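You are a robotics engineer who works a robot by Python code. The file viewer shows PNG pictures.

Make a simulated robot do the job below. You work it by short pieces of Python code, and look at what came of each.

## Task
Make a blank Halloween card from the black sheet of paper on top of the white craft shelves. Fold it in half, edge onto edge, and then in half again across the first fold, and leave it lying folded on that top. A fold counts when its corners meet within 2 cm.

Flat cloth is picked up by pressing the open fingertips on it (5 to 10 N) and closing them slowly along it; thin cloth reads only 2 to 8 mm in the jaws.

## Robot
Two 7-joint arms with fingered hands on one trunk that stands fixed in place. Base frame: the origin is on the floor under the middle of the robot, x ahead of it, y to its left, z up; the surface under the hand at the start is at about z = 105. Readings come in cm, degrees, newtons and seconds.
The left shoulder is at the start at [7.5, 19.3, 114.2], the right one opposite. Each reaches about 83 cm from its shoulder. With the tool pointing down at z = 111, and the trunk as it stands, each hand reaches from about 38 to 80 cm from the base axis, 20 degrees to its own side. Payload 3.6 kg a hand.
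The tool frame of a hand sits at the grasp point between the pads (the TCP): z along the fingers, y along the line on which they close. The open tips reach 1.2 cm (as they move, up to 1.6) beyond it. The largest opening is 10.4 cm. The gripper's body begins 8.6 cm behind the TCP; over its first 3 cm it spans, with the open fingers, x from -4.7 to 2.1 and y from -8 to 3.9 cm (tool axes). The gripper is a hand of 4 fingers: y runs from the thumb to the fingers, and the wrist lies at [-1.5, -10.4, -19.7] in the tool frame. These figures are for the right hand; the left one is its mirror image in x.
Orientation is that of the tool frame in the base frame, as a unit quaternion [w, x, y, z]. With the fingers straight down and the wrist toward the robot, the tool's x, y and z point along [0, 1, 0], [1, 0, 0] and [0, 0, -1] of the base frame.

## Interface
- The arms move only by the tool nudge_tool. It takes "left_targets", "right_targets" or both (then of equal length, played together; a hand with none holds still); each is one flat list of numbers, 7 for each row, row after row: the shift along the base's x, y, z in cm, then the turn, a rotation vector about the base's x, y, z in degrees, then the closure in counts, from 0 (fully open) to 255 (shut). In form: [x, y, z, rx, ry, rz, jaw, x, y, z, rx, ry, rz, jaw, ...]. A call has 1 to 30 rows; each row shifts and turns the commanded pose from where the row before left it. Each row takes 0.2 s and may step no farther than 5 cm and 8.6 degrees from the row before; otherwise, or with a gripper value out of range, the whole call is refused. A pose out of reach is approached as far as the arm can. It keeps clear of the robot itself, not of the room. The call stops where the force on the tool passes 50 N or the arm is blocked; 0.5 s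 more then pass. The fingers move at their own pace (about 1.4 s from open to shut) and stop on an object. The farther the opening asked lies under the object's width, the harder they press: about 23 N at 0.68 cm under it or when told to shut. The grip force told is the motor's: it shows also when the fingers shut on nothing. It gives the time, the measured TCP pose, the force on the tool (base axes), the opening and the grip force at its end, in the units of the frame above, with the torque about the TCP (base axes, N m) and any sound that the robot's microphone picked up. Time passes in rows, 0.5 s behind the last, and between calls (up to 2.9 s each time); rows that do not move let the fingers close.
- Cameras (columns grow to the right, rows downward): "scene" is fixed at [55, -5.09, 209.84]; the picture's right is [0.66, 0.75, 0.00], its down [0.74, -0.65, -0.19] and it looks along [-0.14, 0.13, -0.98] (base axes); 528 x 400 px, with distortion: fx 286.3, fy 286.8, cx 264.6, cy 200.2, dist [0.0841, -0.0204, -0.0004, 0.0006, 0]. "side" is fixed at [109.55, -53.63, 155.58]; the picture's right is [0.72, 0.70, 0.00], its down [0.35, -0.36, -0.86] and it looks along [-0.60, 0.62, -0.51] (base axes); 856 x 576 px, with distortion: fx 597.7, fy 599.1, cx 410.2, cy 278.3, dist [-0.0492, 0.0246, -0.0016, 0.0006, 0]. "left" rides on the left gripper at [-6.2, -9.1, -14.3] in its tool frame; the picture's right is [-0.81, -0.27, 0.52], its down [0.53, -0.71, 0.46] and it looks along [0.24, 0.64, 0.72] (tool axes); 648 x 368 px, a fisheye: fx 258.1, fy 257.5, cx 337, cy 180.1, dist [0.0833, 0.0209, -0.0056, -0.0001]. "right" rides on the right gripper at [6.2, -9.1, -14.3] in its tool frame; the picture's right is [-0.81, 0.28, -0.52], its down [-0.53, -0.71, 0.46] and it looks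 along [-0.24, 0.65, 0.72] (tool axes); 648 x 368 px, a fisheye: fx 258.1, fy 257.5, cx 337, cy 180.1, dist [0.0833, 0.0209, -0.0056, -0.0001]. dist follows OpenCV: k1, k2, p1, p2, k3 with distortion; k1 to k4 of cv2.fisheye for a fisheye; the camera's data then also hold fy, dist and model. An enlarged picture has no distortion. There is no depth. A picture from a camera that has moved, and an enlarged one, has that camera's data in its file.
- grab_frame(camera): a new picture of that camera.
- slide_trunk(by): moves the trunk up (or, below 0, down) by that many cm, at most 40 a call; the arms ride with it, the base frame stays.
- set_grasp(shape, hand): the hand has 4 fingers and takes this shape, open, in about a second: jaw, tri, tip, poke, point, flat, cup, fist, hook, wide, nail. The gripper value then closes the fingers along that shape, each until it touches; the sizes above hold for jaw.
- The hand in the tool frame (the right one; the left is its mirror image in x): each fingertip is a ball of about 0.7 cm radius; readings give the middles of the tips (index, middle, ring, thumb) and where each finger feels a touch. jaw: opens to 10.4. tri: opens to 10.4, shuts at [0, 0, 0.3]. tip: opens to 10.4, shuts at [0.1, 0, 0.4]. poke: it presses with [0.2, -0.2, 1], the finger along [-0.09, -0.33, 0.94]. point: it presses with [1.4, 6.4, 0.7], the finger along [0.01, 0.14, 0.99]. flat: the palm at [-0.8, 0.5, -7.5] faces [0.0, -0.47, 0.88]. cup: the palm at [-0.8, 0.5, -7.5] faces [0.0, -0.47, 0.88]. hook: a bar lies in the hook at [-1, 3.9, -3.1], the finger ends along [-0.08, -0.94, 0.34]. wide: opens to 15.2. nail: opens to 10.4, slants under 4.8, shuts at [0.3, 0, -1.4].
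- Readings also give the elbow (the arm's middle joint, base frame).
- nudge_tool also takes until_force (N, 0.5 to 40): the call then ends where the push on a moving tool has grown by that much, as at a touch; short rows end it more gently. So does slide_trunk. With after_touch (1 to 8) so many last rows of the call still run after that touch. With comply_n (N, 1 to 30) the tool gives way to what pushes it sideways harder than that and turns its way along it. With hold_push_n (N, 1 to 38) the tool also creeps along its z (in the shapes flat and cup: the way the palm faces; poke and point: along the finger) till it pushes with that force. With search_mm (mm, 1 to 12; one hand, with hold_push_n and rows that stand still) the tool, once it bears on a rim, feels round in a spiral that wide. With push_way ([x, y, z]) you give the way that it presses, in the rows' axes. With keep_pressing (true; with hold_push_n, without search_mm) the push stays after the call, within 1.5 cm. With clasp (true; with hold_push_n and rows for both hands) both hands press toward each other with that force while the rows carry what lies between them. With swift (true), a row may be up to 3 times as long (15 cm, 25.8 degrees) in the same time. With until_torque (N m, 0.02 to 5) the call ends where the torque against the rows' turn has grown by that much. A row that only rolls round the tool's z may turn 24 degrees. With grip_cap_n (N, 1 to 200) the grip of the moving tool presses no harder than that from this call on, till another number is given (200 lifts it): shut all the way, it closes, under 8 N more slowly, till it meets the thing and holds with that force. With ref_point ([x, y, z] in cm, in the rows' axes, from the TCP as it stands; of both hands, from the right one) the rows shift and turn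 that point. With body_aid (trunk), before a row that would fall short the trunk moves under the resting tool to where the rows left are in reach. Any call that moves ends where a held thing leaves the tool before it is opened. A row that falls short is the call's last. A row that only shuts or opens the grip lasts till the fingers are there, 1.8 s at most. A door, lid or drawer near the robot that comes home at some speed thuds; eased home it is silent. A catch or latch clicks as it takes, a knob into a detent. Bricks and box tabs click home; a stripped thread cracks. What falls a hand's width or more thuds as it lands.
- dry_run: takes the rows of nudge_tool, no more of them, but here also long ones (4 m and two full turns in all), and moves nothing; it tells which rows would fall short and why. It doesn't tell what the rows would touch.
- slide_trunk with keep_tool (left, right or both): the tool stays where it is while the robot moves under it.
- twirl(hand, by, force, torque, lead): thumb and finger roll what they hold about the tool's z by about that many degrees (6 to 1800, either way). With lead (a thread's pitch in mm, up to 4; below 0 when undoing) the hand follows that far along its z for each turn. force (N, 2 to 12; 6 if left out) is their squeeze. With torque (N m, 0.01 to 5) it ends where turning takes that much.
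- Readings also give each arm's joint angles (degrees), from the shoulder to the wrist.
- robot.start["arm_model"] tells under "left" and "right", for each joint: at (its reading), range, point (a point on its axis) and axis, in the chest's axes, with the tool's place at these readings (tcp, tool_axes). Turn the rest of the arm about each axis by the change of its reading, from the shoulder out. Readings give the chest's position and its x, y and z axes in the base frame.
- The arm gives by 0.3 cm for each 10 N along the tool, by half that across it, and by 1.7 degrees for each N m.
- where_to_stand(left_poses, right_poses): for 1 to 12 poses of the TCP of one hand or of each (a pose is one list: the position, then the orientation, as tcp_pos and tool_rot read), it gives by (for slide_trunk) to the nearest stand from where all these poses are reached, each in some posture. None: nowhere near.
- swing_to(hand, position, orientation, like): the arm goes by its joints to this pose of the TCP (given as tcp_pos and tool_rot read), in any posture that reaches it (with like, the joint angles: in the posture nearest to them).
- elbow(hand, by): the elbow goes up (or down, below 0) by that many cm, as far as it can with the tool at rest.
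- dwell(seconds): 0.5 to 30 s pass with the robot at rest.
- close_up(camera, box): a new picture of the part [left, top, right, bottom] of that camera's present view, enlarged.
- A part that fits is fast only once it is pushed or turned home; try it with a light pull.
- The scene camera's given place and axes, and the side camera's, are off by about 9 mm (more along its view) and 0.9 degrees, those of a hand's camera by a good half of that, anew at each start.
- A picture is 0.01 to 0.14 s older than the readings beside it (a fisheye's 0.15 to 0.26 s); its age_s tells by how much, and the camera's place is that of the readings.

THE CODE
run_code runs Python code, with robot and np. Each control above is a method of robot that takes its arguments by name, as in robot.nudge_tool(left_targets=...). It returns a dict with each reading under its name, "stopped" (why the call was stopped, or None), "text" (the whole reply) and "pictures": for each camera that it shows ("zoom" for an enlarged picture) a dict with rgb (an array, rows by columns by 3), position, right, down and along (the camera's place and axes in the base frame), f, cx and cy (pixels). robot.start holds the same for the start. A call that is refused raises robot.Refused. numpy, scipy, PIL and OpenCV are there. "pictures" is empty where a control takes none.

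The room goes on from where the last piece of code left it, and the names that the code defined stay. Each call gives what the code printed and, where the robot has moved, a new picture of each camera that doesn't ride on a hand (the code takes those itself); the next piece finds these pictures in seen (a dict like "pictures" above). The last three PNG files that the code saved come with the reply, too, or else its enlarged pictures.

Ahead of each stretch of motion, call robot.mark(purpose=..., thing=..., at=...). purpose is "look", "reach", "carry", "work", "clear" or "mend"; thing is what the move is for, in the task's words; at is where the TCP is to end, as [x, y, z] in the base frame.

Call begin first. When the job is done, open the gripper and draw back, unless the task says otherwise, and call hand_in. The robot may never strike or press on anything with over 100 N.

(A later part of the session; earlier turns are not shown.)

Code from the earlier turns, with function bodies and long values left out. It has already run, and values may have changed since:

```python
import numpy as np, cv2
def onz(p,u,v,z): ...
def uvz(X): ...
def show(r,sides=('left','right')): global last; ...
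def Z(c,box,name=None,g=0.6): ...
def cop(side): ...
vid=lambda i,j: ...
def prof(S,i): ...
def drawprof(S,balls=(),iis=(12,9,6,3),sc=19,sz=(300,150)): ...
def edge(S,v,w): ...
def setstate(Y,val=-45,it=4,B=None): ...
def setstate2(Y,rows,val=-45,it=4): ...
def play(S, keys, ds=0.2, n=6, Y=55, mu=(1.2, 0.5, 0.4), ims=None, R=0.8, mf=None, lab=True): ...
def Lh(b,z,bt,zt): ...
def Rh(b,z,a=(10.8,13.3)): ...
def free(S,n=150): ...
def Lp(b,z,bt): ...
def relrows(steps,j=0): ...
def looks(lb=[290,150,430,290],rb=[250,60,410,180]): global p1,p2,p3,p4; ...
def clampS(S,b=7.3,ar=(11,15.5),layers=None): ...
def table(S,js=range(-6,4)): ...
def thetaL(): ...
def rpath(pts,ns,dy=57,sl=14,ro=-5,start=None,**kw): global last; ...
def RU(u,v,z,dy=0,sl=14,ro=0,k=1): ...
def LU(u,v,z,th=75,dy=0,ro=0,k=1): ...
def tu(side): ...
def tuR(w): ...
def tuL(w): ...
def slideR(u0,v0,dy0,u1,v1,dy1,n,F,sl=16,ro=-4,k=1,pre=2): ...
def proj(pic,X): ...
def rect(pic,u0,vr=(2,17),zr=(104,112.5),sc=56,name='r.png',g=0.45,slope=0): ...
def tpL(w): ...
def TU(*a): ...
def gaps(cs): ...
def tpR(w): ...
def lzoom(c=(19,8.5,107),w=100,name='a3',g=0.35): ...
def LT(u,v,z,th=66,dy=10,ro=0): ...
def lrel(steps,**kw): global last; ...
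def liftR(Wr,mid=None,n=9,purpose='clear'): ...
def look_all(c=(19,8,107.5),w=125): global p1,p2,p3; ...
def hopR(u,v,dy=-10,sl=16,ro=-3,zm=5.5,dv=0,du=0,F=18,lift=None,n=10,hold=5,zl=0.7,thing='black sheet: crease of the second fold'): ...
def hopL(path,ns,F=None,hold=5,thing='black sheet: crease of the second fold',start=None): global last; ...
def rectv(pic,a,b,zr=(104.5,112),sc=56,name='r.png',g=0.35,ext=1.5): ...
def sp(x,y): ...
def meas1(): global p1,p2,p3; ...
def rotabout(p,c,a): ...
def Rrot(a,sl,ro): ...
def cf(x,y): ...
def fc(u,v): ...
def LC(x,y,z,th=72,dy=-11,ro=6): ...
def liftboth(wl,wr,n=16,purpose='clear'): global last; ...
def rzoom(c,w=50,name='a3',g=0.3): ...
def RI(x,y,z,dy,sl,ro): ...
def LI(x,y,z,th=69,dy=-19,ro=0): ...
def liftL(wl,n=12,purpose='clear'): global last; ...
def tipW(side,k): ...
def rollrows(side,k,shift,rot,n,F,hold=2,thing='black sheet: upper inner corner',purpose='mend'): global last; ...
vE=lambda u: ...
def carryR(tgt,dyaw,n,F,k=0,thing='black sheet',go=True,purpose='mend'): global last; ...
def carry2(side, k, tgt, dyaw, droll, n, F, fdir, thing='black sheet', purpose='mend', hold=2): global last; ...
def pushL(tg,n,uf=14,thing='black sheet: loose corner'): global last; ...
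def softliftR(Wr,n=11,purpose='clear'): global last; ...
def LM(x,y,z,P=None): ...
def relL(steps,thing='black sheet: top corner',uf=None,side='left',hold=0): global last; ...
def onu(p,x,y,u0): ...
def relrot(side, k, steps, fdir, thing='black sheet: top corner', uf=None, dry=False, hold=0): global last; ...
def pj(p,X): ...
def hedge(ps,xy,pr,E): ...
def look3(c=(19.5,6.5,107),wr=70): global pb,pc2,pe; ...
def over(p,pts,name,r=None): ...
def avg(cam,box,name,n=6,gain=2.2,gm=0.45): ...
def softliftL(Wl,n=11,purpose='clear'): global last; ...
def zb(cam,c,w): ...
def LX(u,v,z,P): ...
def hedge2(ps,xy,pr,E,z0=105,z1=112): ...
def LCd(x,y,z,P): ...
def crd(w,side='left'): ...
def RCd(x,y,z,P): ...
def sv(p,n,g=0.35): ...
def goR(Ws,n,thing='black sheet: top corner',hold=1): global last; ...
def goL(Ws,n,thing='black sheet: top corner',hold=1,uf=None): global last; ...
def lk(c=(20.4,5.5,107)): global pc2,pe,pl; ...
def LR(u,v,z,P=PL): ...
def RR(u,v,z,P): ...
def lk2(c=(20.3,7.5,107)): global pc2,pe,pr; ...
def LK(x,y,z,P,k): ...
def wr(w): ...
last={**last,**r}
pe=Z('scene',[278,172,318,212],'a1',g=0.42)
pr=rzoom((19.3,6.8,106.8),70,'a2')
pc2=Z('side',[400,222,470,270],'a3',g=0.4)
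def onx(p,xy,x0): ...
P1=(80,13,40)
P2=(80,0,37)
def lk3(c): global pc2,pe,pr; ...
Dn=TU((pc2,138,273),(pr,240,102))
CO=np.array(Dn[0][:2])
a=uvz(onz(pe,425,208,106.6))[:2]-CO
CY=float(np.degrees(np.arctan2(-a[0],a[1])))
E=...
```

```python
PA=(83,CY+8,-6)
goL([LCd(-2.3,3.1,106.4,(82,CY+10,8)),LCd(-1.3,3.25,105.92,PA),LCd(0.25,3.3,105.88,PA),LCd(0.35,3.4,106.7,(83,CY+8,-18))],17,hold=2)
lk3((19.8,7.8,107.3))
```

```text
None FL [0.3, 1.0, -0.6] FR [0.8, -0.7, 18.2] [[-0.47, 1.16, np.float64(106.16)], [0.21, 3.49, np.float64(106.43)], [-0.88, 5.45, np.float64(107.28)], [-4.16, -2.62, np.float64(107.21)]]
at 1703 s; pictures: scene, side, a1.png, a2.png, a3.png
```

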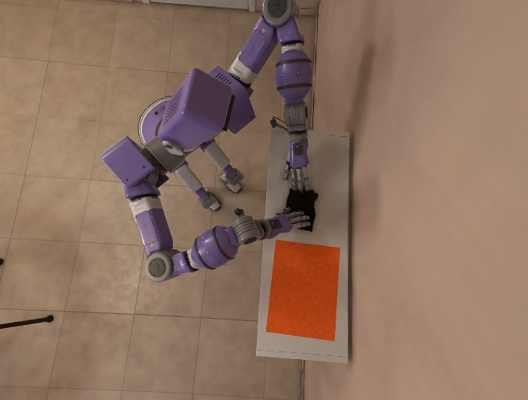

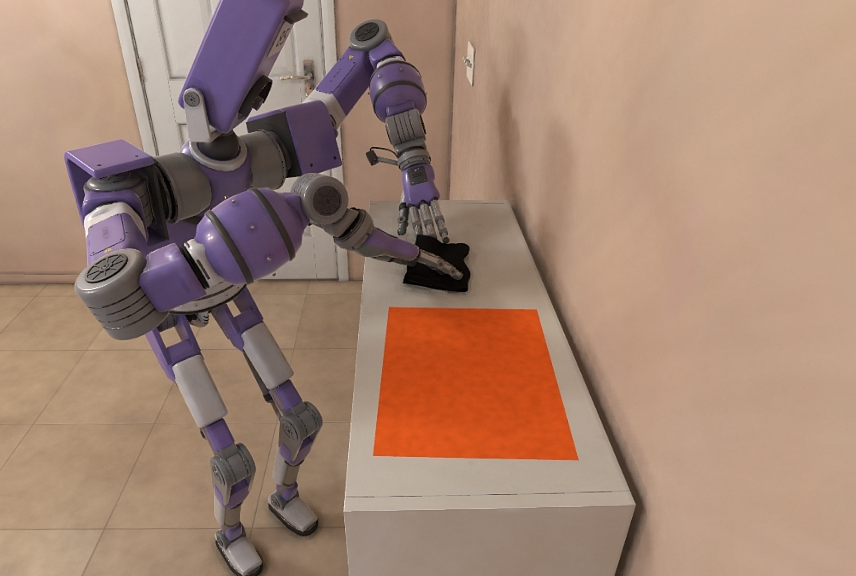

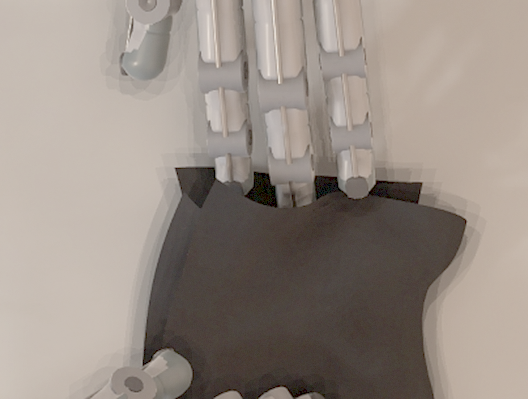

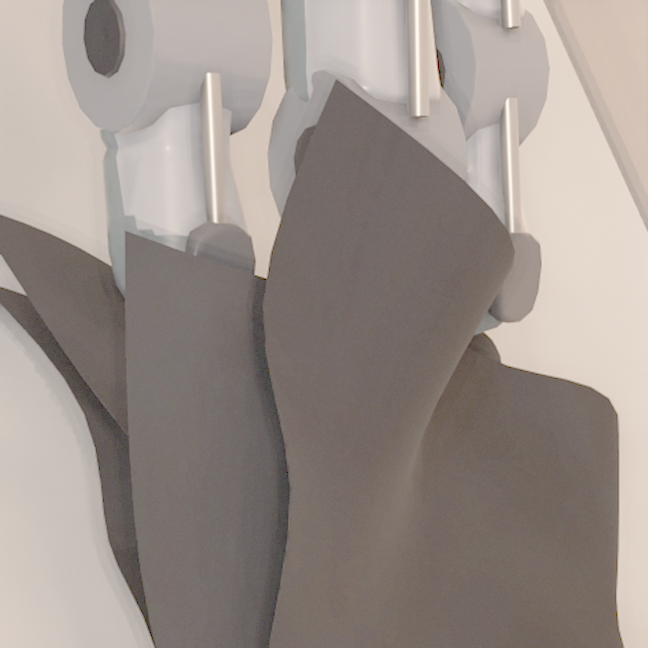

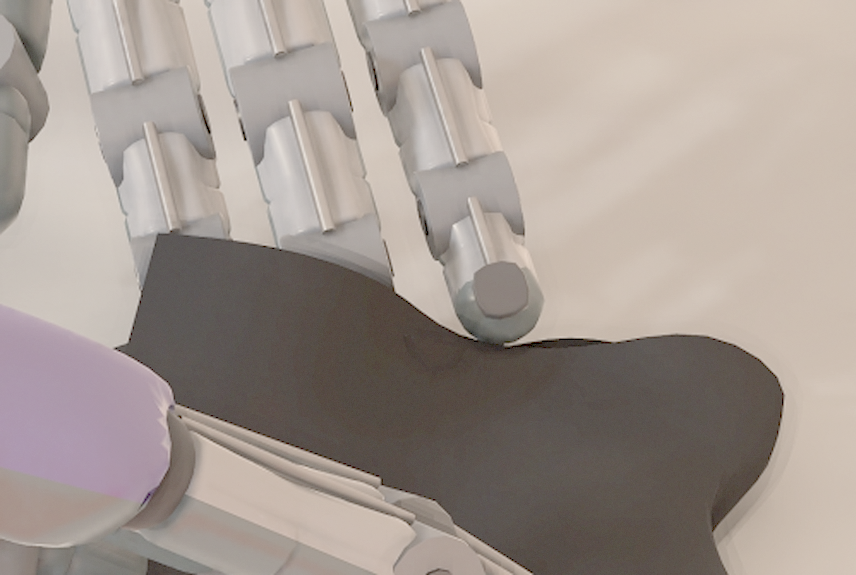

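```python
PB=(83,CY-14,-27)
print(crd(LCd(1.2,3.35,106.4,PB)))
goL([LCd(0.8,3.4,106.45,(83,CY-3,-24)),LCd(1.3,3.35,106.42,PB)],9,hold=2)
lk3((20.2,8.2,107.3))
pe3=avg('scene',[292,184,308,200],'a1',n=3,gain=2.4)
```

```text
[[-0.57, 1.57, 106.01], [1.03, 3.53, 106.4], [0.65, 5.39, 107.76], [-5.27, -0.86, 106.97]]
None FL [-0.8, 1.3, 1.4] FR [0.4, -0.4, 19.6] [[-0.4, 1.45, np.float64(105.98)], [1.09, 3.36, np.float64(106.35)], [0.9, 5.3, np.float64(107.84)], [-5.06, -0.99, np.float64(106.94)]]
at 1706 s; pictures: scene, side, a2.png, a3.png, a1.png
```

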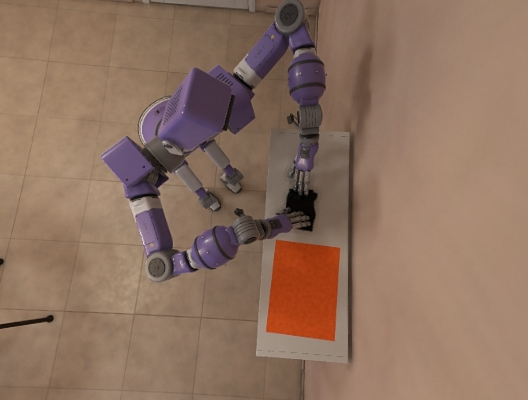

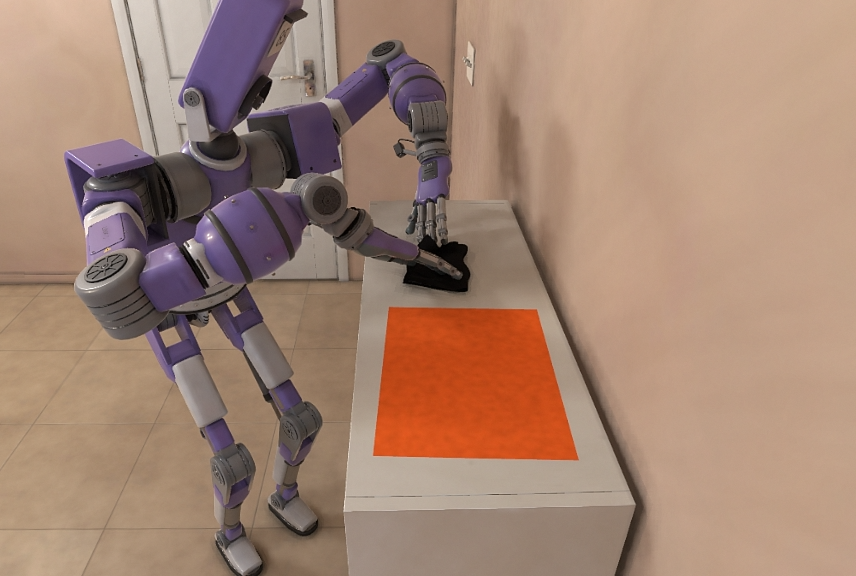

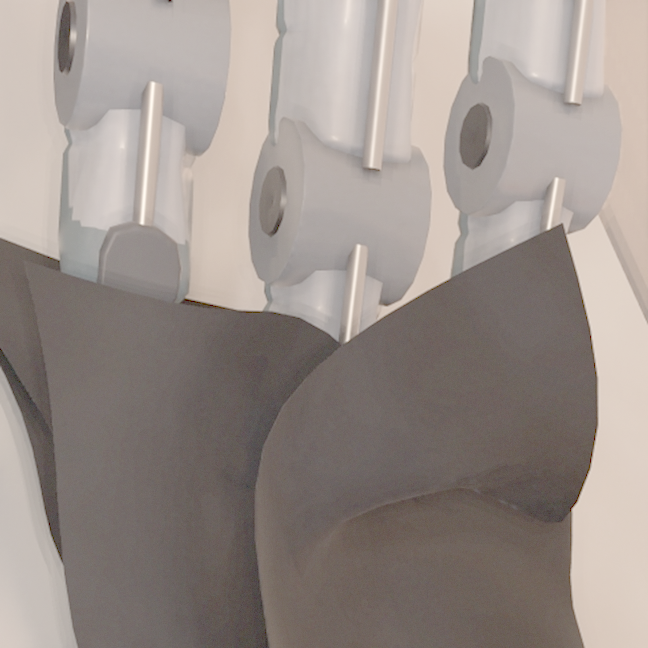

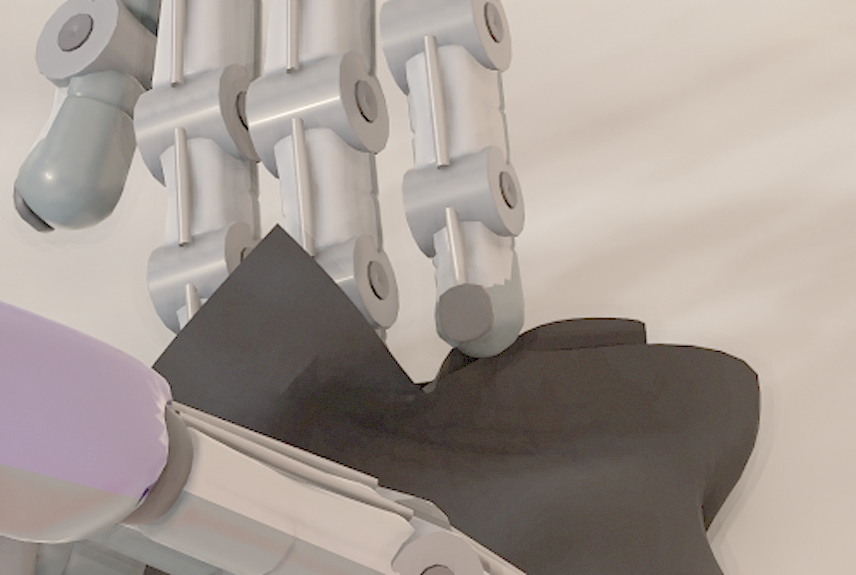

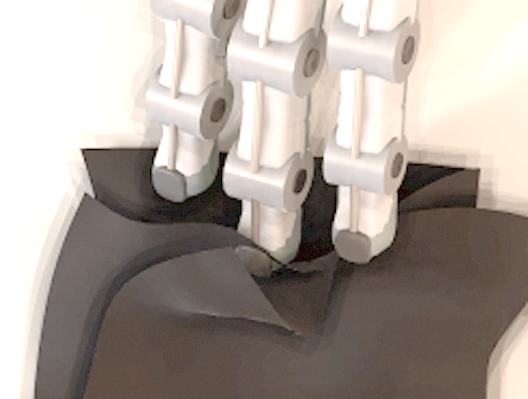

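```python
goL([LCd(0.4,3.35,106.3,(83,CY-3,-20)),LCd(-1.2,3.3,106.15,(83,CY+4,-12)),LCd(-3.0,3.6,107.0,(82,CY+8,-6)),LU(13.5,14.5,6.0,80,8)],18,hold=1,thing='black sheet')
pe=Z('scene',[278,172,318,212],'a1',g=0.42)
pr=rzoom((19.8,7.2,107.5),80,'a2')
pl=lzoom((19.8,7.5,106.8),80,'a3')
```

```text
None FL [-0.9, 0.0, 0.3] FR [0.3, -1.4, 18.5] [[-7.01, 6.01, np.float64(111.38)], [-6.49, 8.35, np.float64(111.15)], [-8.08, 10.24, np.float64(110.88)], [-10.43, 2.21, np.float64(112.95)]]
at 1711 s; pictures: scene, side, a1.png, a2.png, a3.png
```

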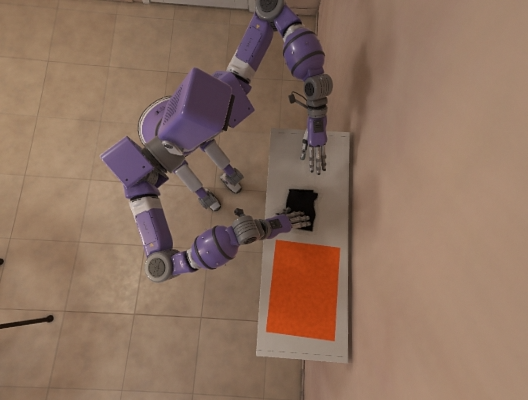

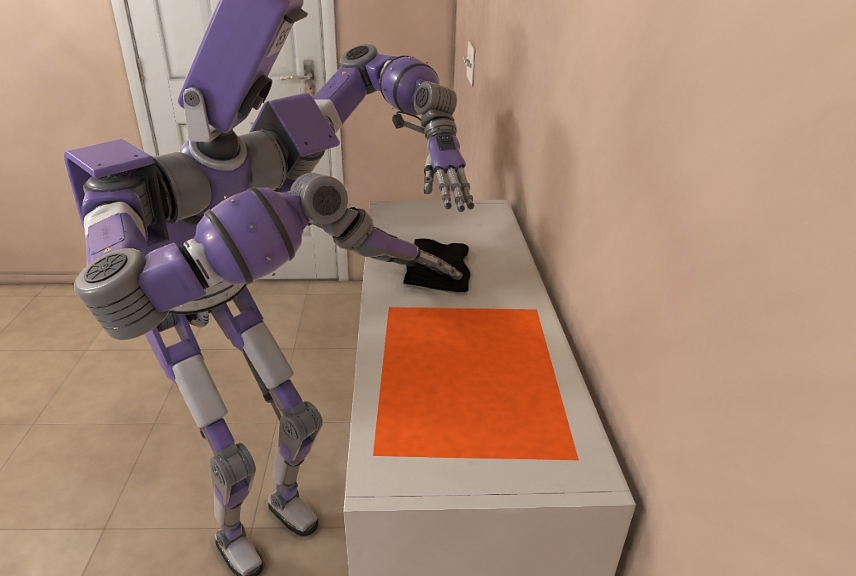

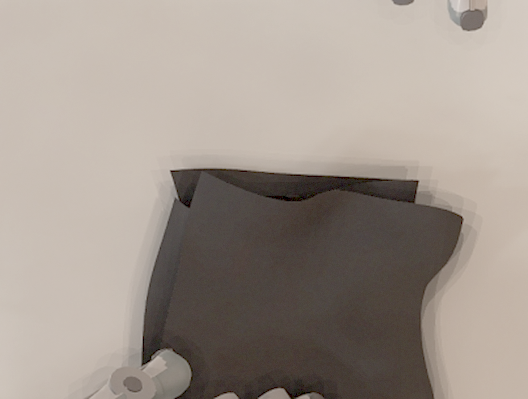

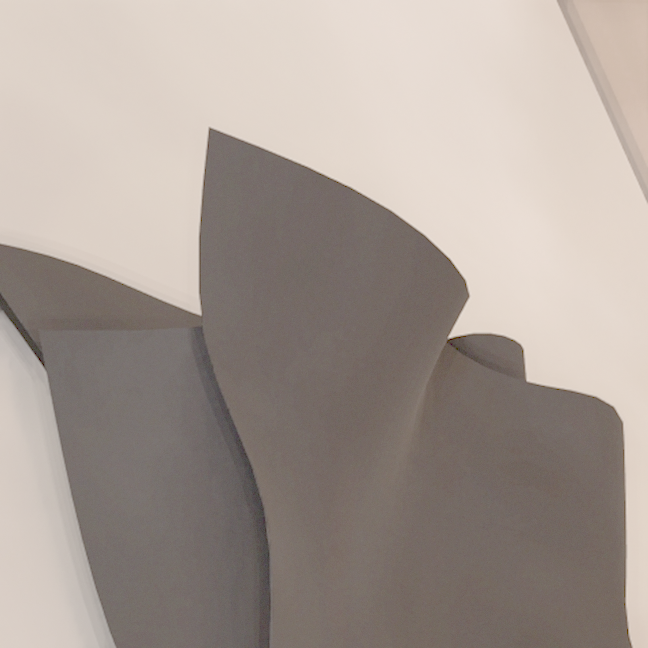

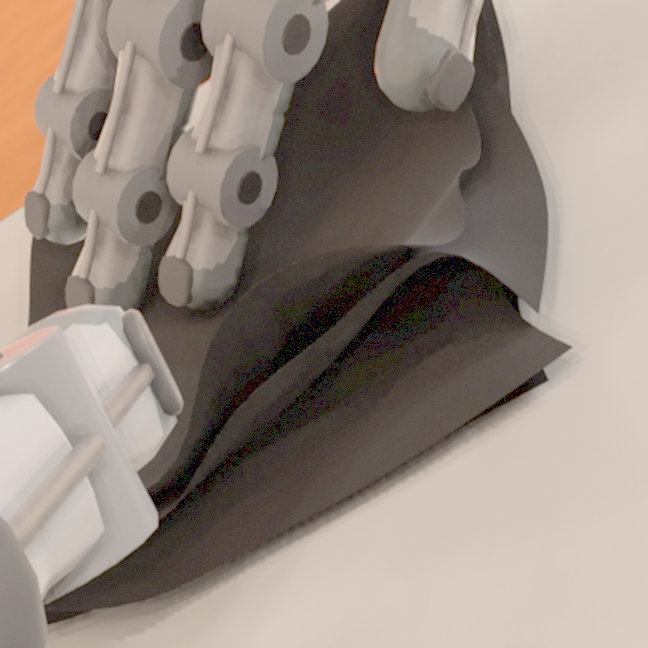

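```python
softliftR(RU(28,3.0,6.5,4,22,-10),n=12,purpose='clear')
pe=Z('scene',[278,172,318,212],'a1',g=0.42)
pr=rzoom((19.6,5.6,106.8),60,'a2')
pl=lzoom((19.8,6.8,106.8),70,'a3')
```

```text
every row is in reach
None [[25.5, 1.7, 111.6], [27.8, 3.0, 111.3], [30.0, 2.6, 112.3], [23.3, -2.8, 113.2]]
at 1714 s; pictures: scene, side, a1.png, a2.png, a3.png
```

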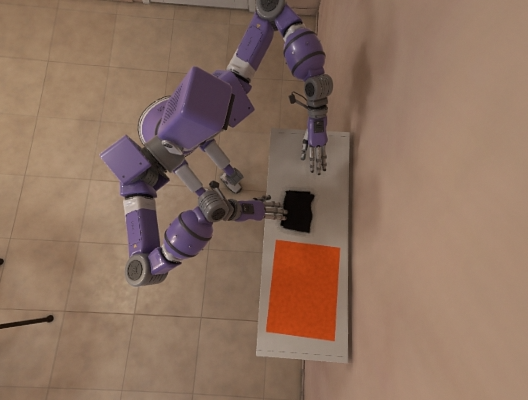

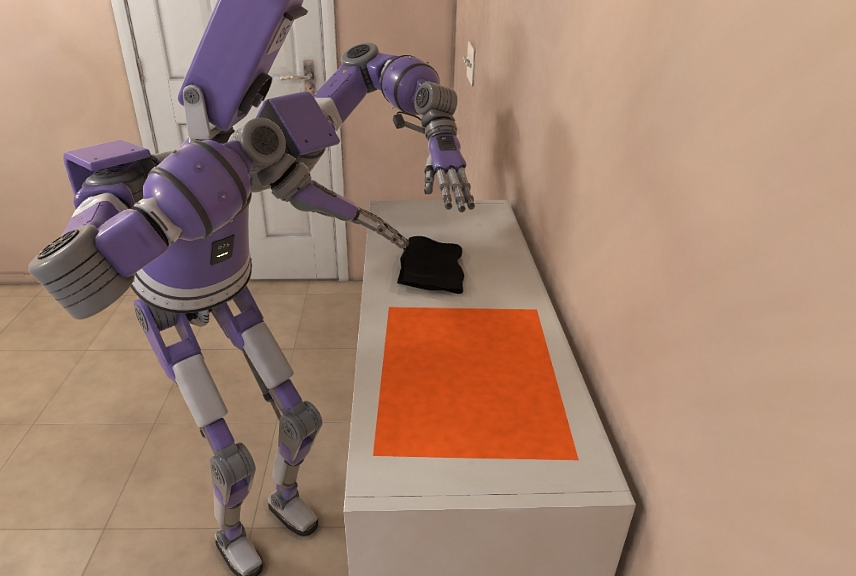

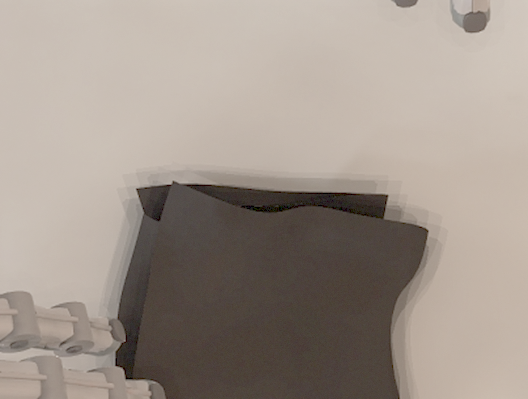

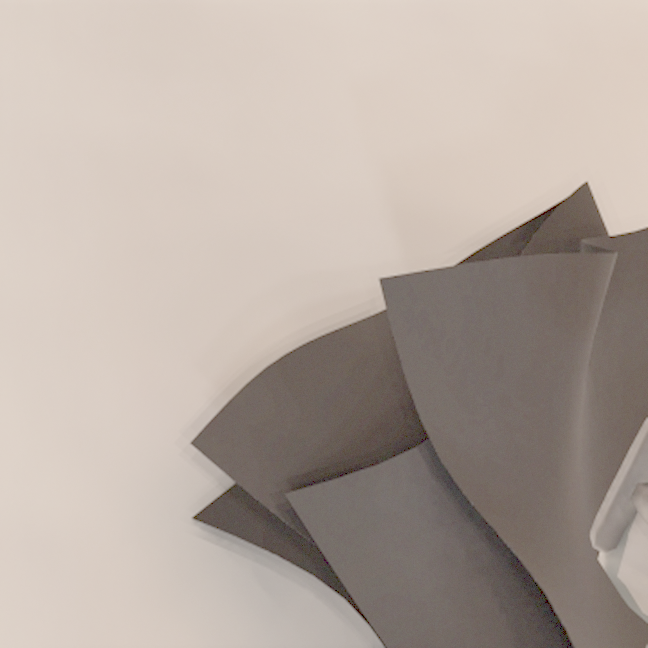

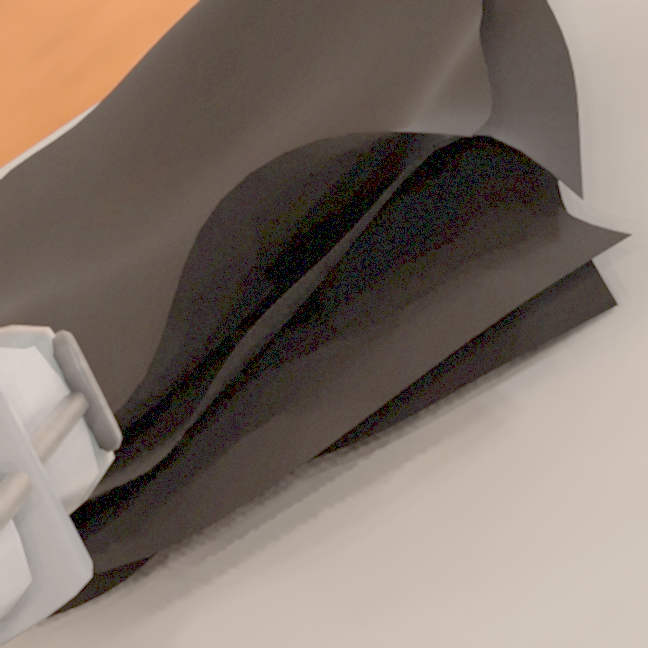

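```python
cs={'D':TU((pl,472,135),(pr,380,279)),'A':TU((pl,582,199),(pr,286,493)),'B':TU((pl,631,234),(pr,191,442)),'C':TU((pl,617,305),(pr,193,518))}
print(cs,gaps(cs));print(TU((pe,173,181),(pr,380,279)))
CO=np.array(cs['D'][0][:2]);CY=-3.5
for k in cs: print(k,fc(*cs[k][0][:2]),cs[k][0][2])
E=np.array([(472,135),(430,134),(390,132),(340,136),(290,152),(240,183),(210,220),(185,270),(165,325),(145,380),(118,412)],float)
for xy in [(195,190),(220,200),(245,209),(270,212),(295,208),(320,206),(350,212),(380,219)]:
    X,e=hedge2(pe,xy,pl,E,105,110);print('D',fc(*X[:2]),X[2],e)
X=TU((pl,492,138),(pr,428,440))[0];print('A ridge',fc(*X[:2]),X[2])
X=TU((pl,482,25),(pr,540,588))[0];print('D front',fc(*X[:2]),X[2])
pc2=Z('side',[390,222,475,300],'a3',g=0.4)
```

```text
{'D': (array([ 19.52,   4.04, 108.36]), array([0.23, 0.23])), 'A': (array([ 20.32,   3.2 , 106.43]), array([0.23, 0.23])), 'B': (array([ 19.34,   2.93, 106.16]), array([0.23, 0.23])), 'C': (array([ 19.78,   3.43, 105.16]), array([0.24, 0.24]))} {'DA': 2.25, 'DB': 2.47, 'DC': 3.27, 'AB': 1.05, 'AC': 1.4, 'BC': 1.2}
(array([ 19.6 ,   4.22, 108.5 ]), array([0.01, 0.01]))
D [0. 0.] 108.36
A [ 0.85 -0.79] 106.43
B [-0.11 -1.12] 106.16
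C [ 0.3  -0.59] 105.16
D [0.38 0.98] 108.72 0.2
D [0.72 1.87] 108.92 0.9
D [0.94 2.78] 108.82 0.2
D [0.87 3.72] 108.38 0.0
D [0.52 4.67] 107.74 0.4
D [0.28 5.6 ] 107.38 7.1
D [0.42 6.68] 107.46 82.3
D [0.6  7.77] 107.48 155.6
A ridge [ 1.37 -0.12] 107.63
D front [ 3.27 -0.65] 108.07
at 1714 s; pictures: a3.png
```

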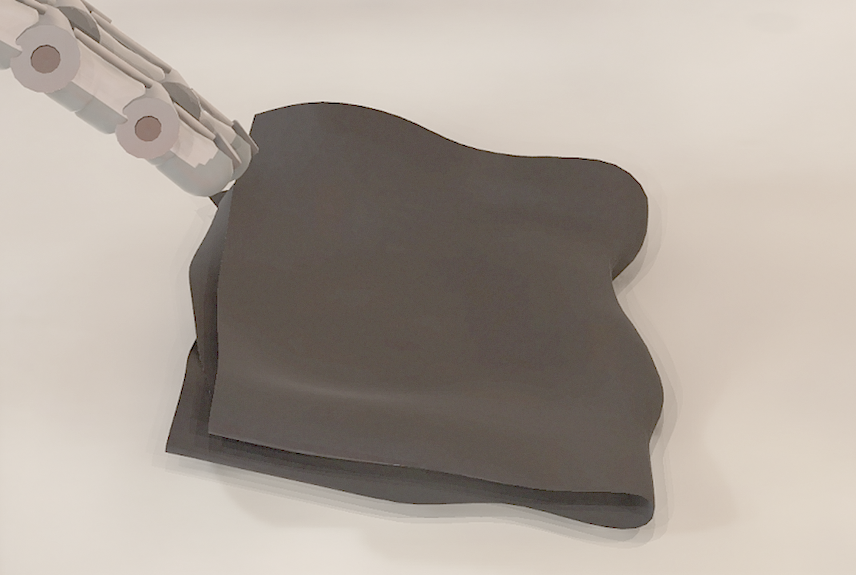

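```python
EB=np.array([(631,234),(560,285),(480,335),(400,392),(320,455),(240,510),(160,555),(110,585)],float)
Bp=[]
for xy in [(160,186),(200,185),(240,187),(280,190),(330,192),(370,194)]:
    X,e=hedge2(pe,xy,pl,EB,104.8,107);print('B',fc(*X[:2]),X[2],e);Bp.append(fc(*X[:2]))
for P in [(77,CY-17,5),(77,CY-12,5)]:
    w=LCd(0,3,105.7,P);print(crd(w),wr(w))
```

```text
B [-0.28 -0.12] 105.92 0.3
B [-0.44  1.34] 105.94 0.5
B [-0.53  2.81] 105.8 0.4
B [-0.57  4.29] 105.66 0.4
B [-0.64  6.12] 105.7 0.3
B [-0.68  7.58] 105.76 56.8
[[-1.91, 1.38, 106.2], [-0.16, 3.19, 105.7], [-0.5, 5.5, 105.75], [-6.92, 0.01, 107.58]] [ -3.2  17.2 117.5]
[[-1.74, 1.23, 106.21], [-0.16, 3.19, 105.7], [-0.7, 5.46, 105.75], [-6.6, -0.56, 107.63]] [ -3.9  15.2 117.7]
at 1714 s; pictures: none, as the robot has not moved
```

```python
PM=(77,CY-19,5)
ok=goL([LCd(-1.6,3.8,110.0,(78,CY-12,4)),LCd(-0.2,3.05,108.2,PM),LCd(-0.1,3.0,106.7,PM),LCd(0.0,3.0,105.85,PM)],14,thing='black sheet: lower margin',hold=0)
if ok:
    r=robot.nudge_tool(left_targets=[0]*7*5,hold_push_n=10,push_way=[0,0,-1],keep_pressing=True);last={**last,**r};show(r,('left',));print(fc(*uvz(cop('left'))[:2]))
    goR([RCd(2.5,-2.4,110.0,(CY,23,-38)),RCd(0.2,-1.7,108.4,(CY-6,24,-58))],11)
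lk((20.2,4.6,107.5))
```

```text
None FL [0.5, 0.0, -0.6] FR [0.2, 0.0, 0.1] [[-2.01, 1.57, np.float64(106.23)], [-0.29, 3.23, np.float64(105.93)], [-0.56, 5.73, np.float64(105.59)], [-7.02, 0.36, np.float64(107.61)]]
t 1719.9 stopped None
left tcp uvz [ 10.07   9.77 100.62] F [-0.4, 0.5, 4.3] T [-0.51, -0.28, -0.05] gap 0.0 grip 0.0 q [70.8, 94.1, -41.8, 117.4, 136.1, -53.6, -53.8] elbow [-29.8    6.45 116.98]
   tips [[17.65, 5.77, 105.69], [19.72, 7.37, 105.8], [19.57, 9.88, 105.75], [12.55, 4.86, 106.99]]
  | left_mean force: [-0.36, 0.69, 3.88]
  | left_still pressing with: 10
  | left_touch: [[-1.22, 9.41, -1.84], [1.09, 10.67, -1.62], -, -]
  | right_mean force: [0.06, 0.22, 0.08]
  | left joints allow a turn about the tool's z of: [160.0, -40.0]
  | chest position: [5.57, -0.04, 116.28]
[2.62 1.69]
None FR [0.5, -0.8, 0.6] FL [-0.4, -0.7, 11.2] [[0.08, -1.59, np.float64(108.47)], [1.67, 0.02, np.float64(109.77)], [2.71, -0.2, np.float64(111.96)], [-1.95, -6.49, np.float64(108.25)]]
at 1723 s; pictures: scene, side, a1.png, a3.png, a2.png
```

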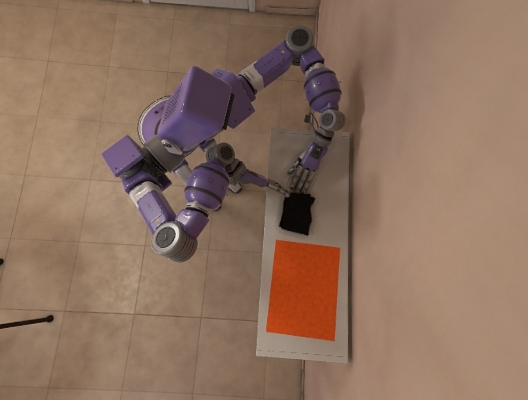

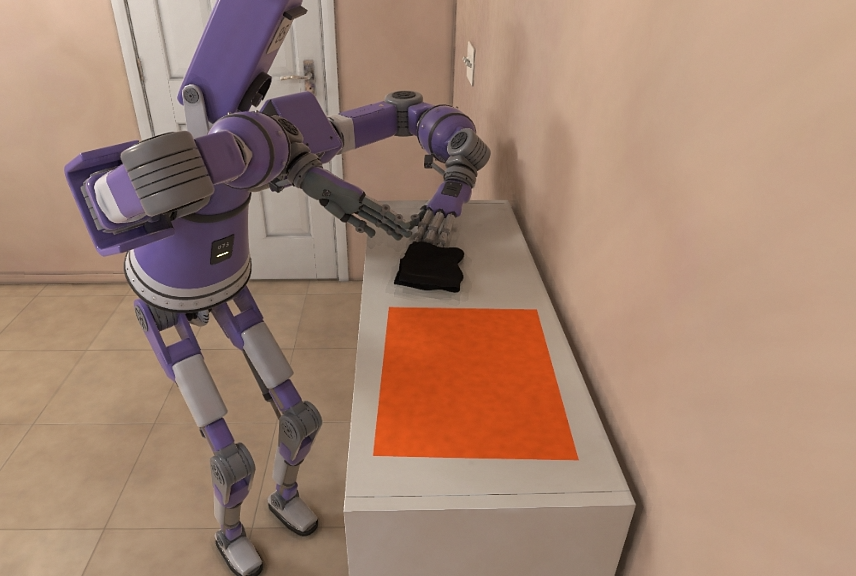

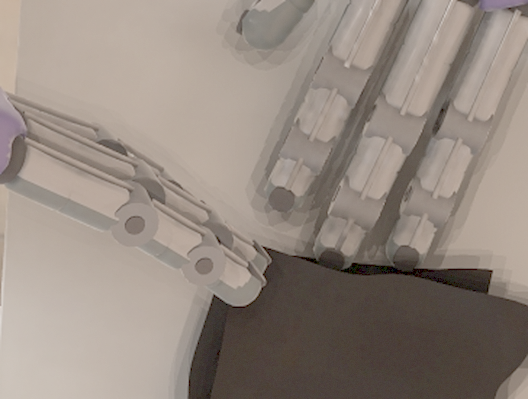

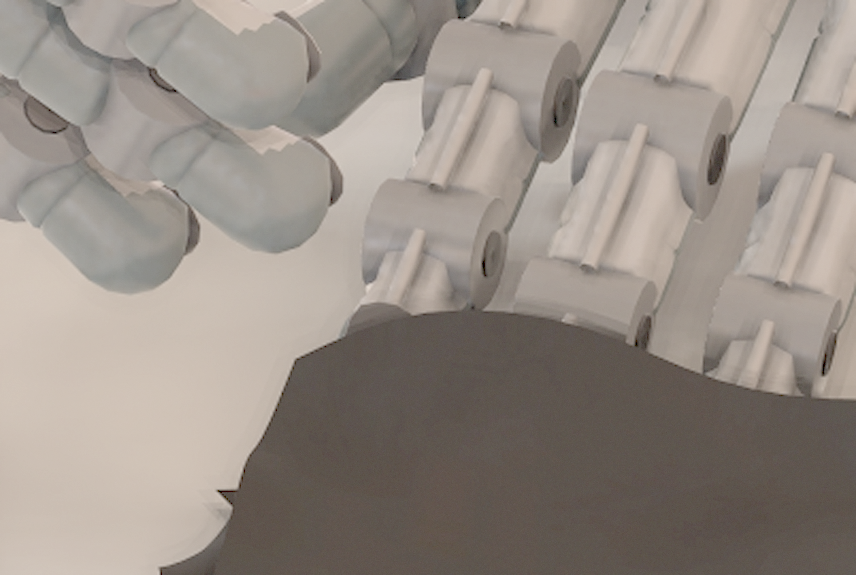

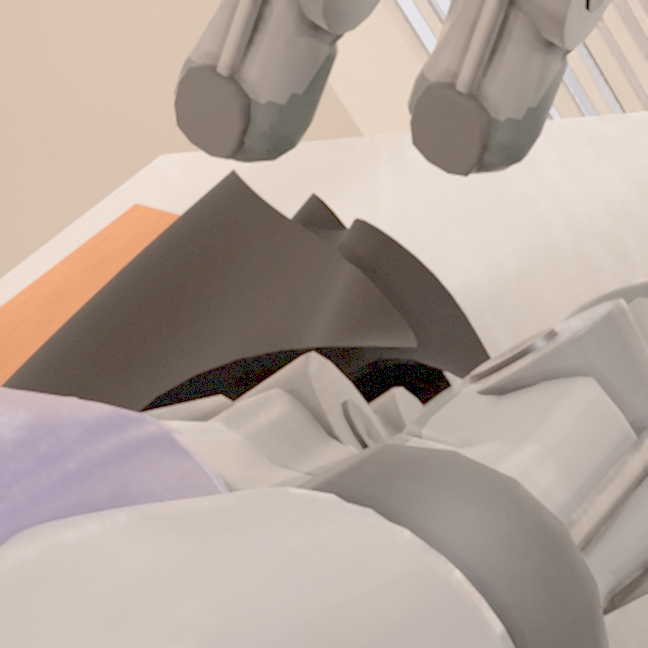

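```python
Dn=TU((pc2,296,358),(pl,417,347));print('D',Dn)
pe3=avg('scene',[282,184,306,208],'a1',n=3,gain=2.4)
pr=rzoom((20.4,4.2,106.8),90,'a2')
pw=Z('scene',[266,172,338,244],'a3',g=0.5)
print(tu('left'), tu('right'))
```

```text
D (array([ 19.86,   4.07, 107.01]), array([0.1, 0.1]))
[[17.8, 5.7, 106.0], [19.7, 7.3, 105.6], [19.7, 9.6, 105.6], [12.7, 4.8, 107.2]] [[19.5, 2.4, 108.5], [21.2, 4.0, 109.8], [22.2, 3.7, 112.0], [17.2, -2.3, 108.3]]
at 1723 s; pictures: a1.png, a2.png, a3.png
```

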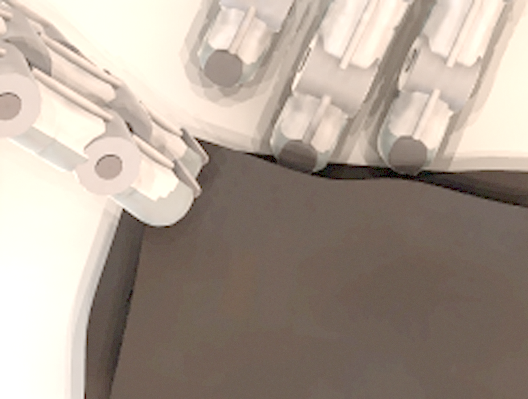

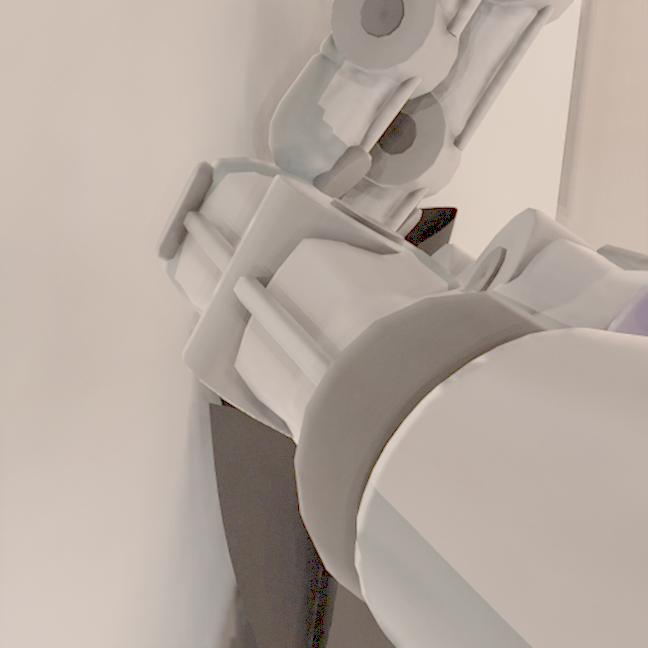

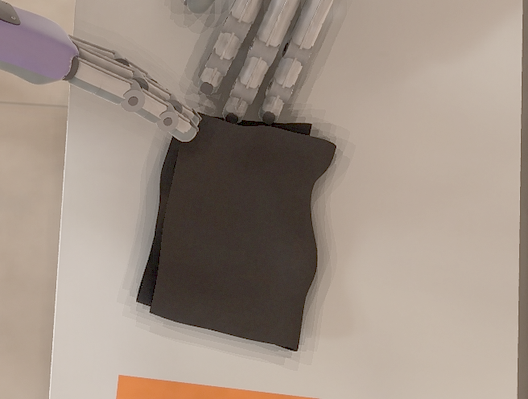

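```python
CO=np.array([19.9,4.1]);a=uvz(onz(pe3,505,204,106.6))[:2]-CO;CY=float(np.degrees(np.arctan2(-a[0],a[1])));print(CY)
P=(CY-8,26,-60)
print(crd(RCd(0,0,106.0,P),'right'))
goR([RCd(-0.45,-1.5,106.7,P),RCd(-0.35,-1.0,106.05,P),RCd(0.05,0.3,106.05,P)],11,hold=2)
lk((20.2,4.6,107.0))
```

```text
-10.264260832594719
[[-0.03, 0.15, 106.0], [1.49, 1.83, 107.3], [2.46, 1.7, 109.46], [-2.21, -4.71, 105.96]]
None FR [-0.8, -0.3, 0.5] FL [0.8, -0.5, 8.9] [[-0.2, 0.48, np.float64(106.05)], [1.27, 2.14, np.float64(107.46)], [2.32, 2.01, np.float64(109.56)], [-2.26, -4.4, np.float64(105.96)]]
at 1726 s; pictures: scene, side, a1.png, a3.png, a2.png
```

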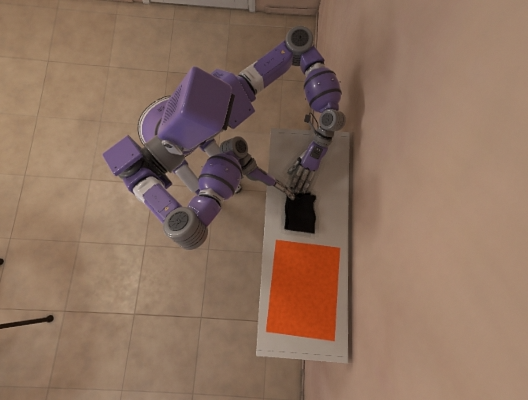

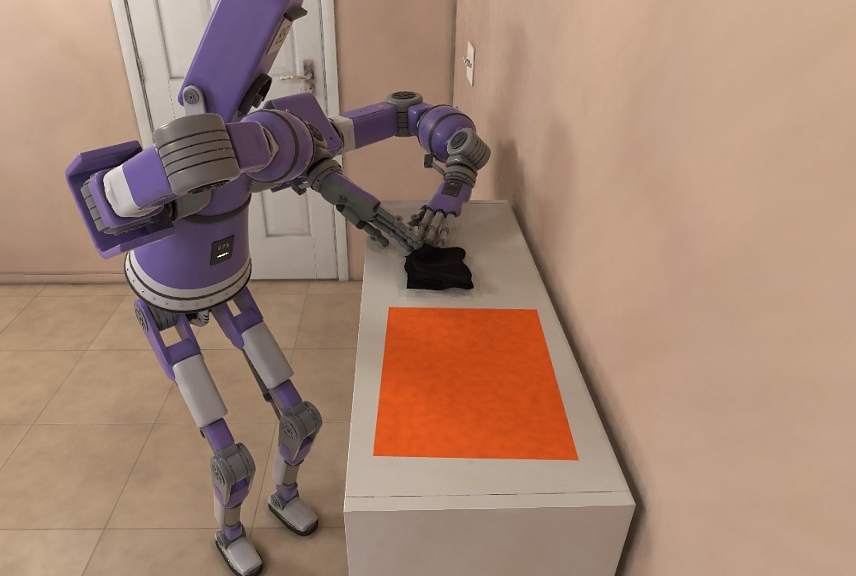

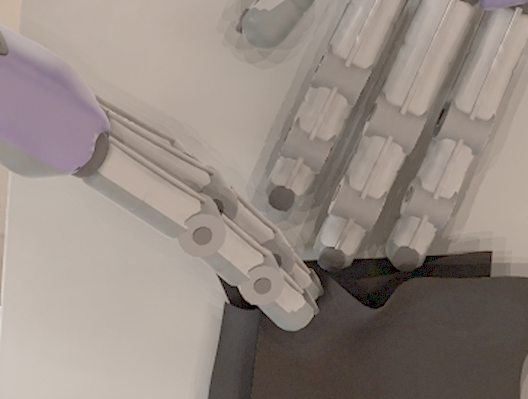

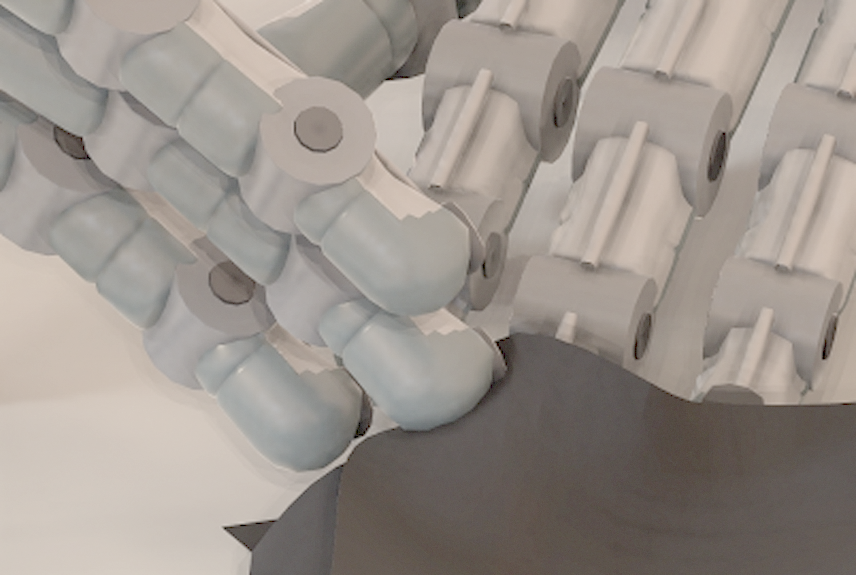

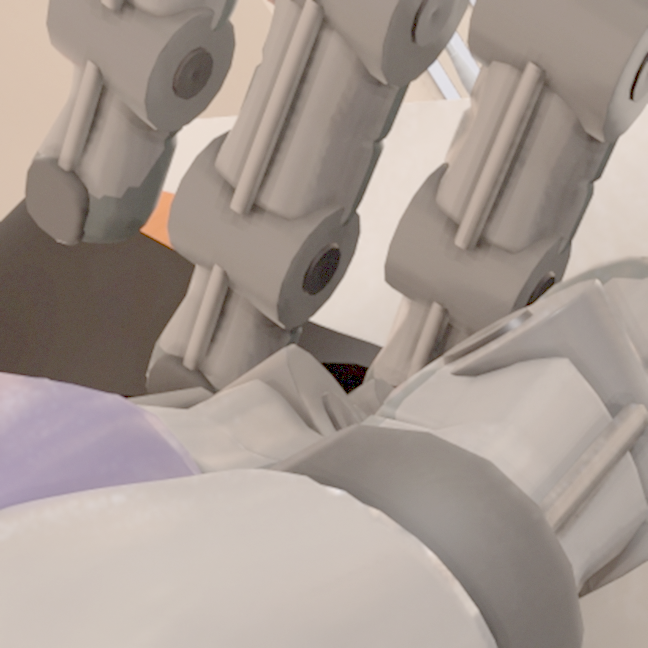

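```python
goR([RCd(-0.35,-1.0,106.2,P),RCd(-0.2,-2.2,107.2,P),RCd(0.5,-3.5,108.6,(CY+4,24,-36))],10,hold=2)
lk((20.2,4.9,107.0))
pr=rzoom((20.4,4.9,106.8),70,'a2')
```

```text
None FR [0.1, -0.8, 0.4] FL [0.0, -1.0, 10.2] [[0.49, -3.36, np.float64(108.54)], [2.36, -1.72, np.float64(109.38)], [4.11, -1.9, np.float64(110.94)], [-1.43, -8.38, np.float64(108.98)]]
at 1730 s; pictures: scene, side, a1.png, a3.png, a2.png
```

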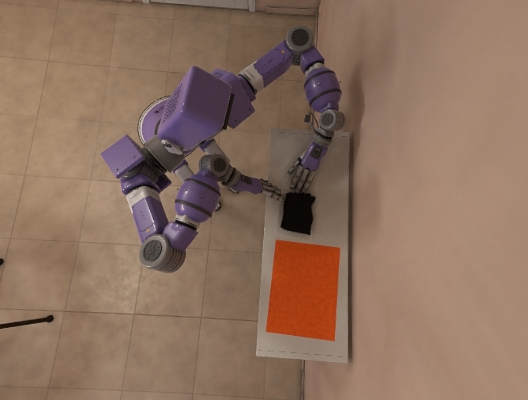

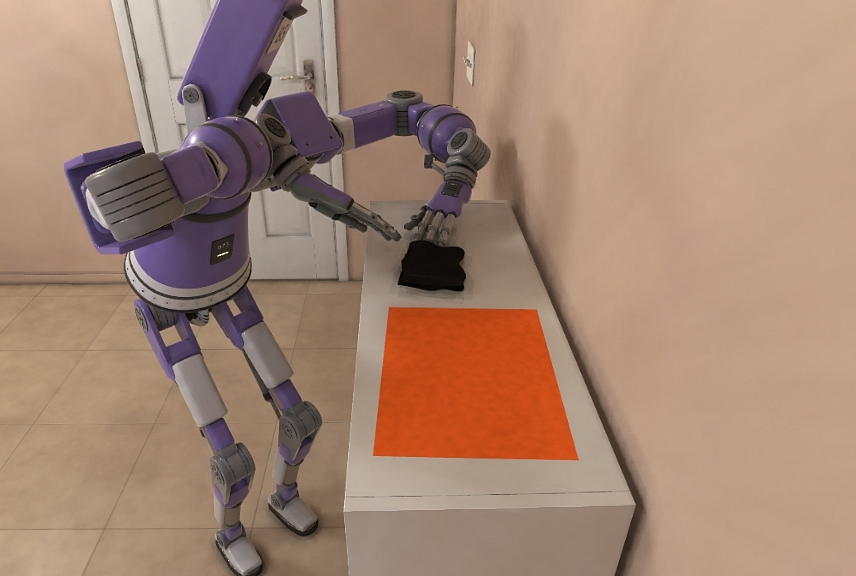

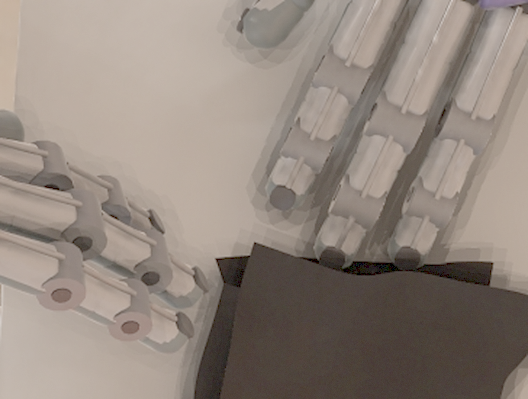

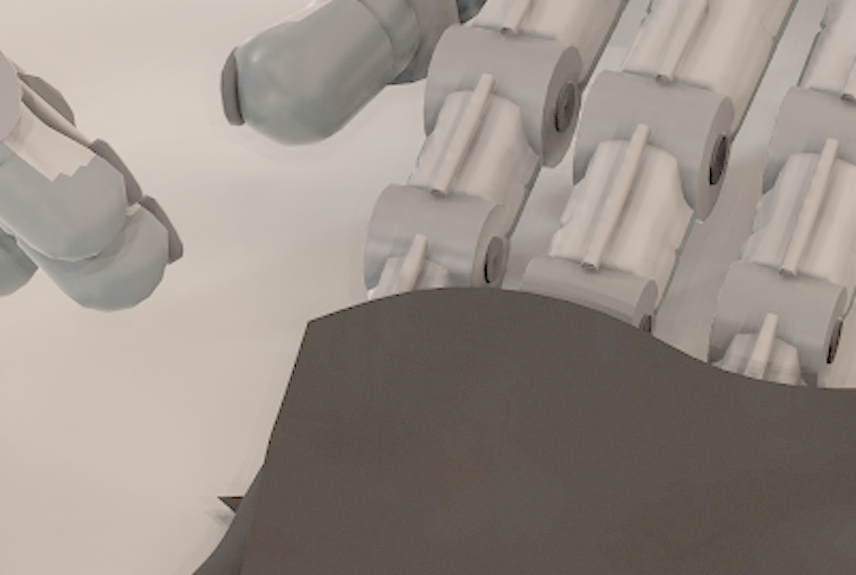

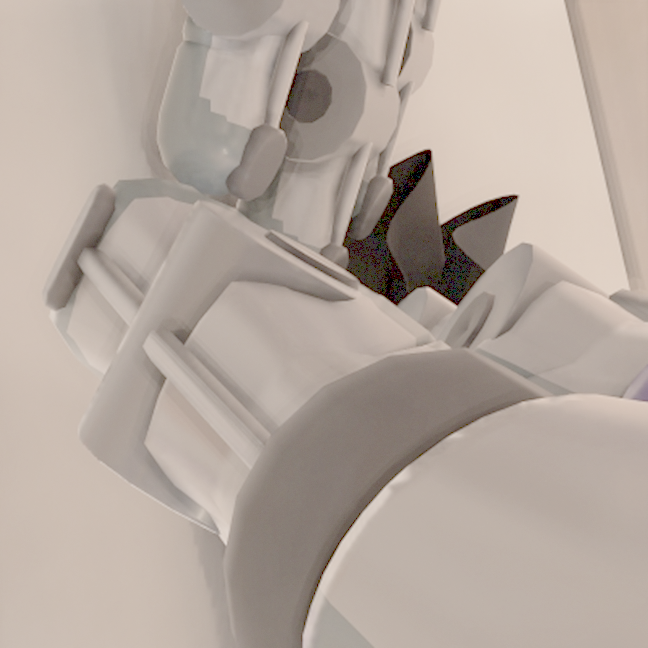

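```python
Dn=TU((pe,254,242),(pc2,308,321));print(Dn)
CO=np.array(Dn[0][:2]);a=uvz(onz(pe,490,288,106.8))[:2]-CO;CY=float(np.degrees(np.arctan2(-a[0],a[1])));print(CY)
E=np.array([(308,321),(370,301),(440,289),(500,288),(560,299),(620,320),(680,350),(740,374),(800,386),(855,388)],float)
for xy in [(280,252),(305,261),(330,271),(355,276),(380,274),(405,272)]:
    X,e=hedge2(pe,xy,pc2,E,105,110);print('D',fc(*X[:2]),X[2],e)
zi=float(np.clip(Dn[0][2]-0.9,106.5,107.1));P=(CY-4,20,-64)
print(zi,crd(RCd(0,0,zi,P),'right'))
goR([RCd(0.2,-2.0,zi+0.7,(CY-2,21,-56)),RCd(0.25,-1.1,zi,P),RCd(0.35,0.35,zi,P)],13,hold=2)
lk((20.2,4.9,107.3))
```

```text
(array([ 20.01,   4.34, 107.54]), array([0.03, 0.03]))
-8.572929719213706
D [0.28 0.89] 108.02 0.2
D [0.5  1.71] 108.3 0.2
D [0.71 2.55] 108.4 0.1
D [0.67 3.39] 108.18 0.1
D [0.35 4.22] 107.64 0.4
D [0.03 5.05] 107.12 0.6
106.64 [[-0.02, 0.15, 106.64], [1.22, 1.83, 108.21], [2.04, 1.57, 110.42], [-1.7, -4.86, 105.97]]
None FR [-0.9, 0.5, 0.4] FL [0.5, -0.7, 9.6] [[0.25, 0.64, np.float64(106.54)], [1.47, 2.27, np.float64(108.19)], [2.4, 2.03, np.float64(110.34)], [-1.21, -4.26, np.float64(105.97)]]
at 1733 s; pictures: scene, side, a1.png, a3.png, a2.png
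```

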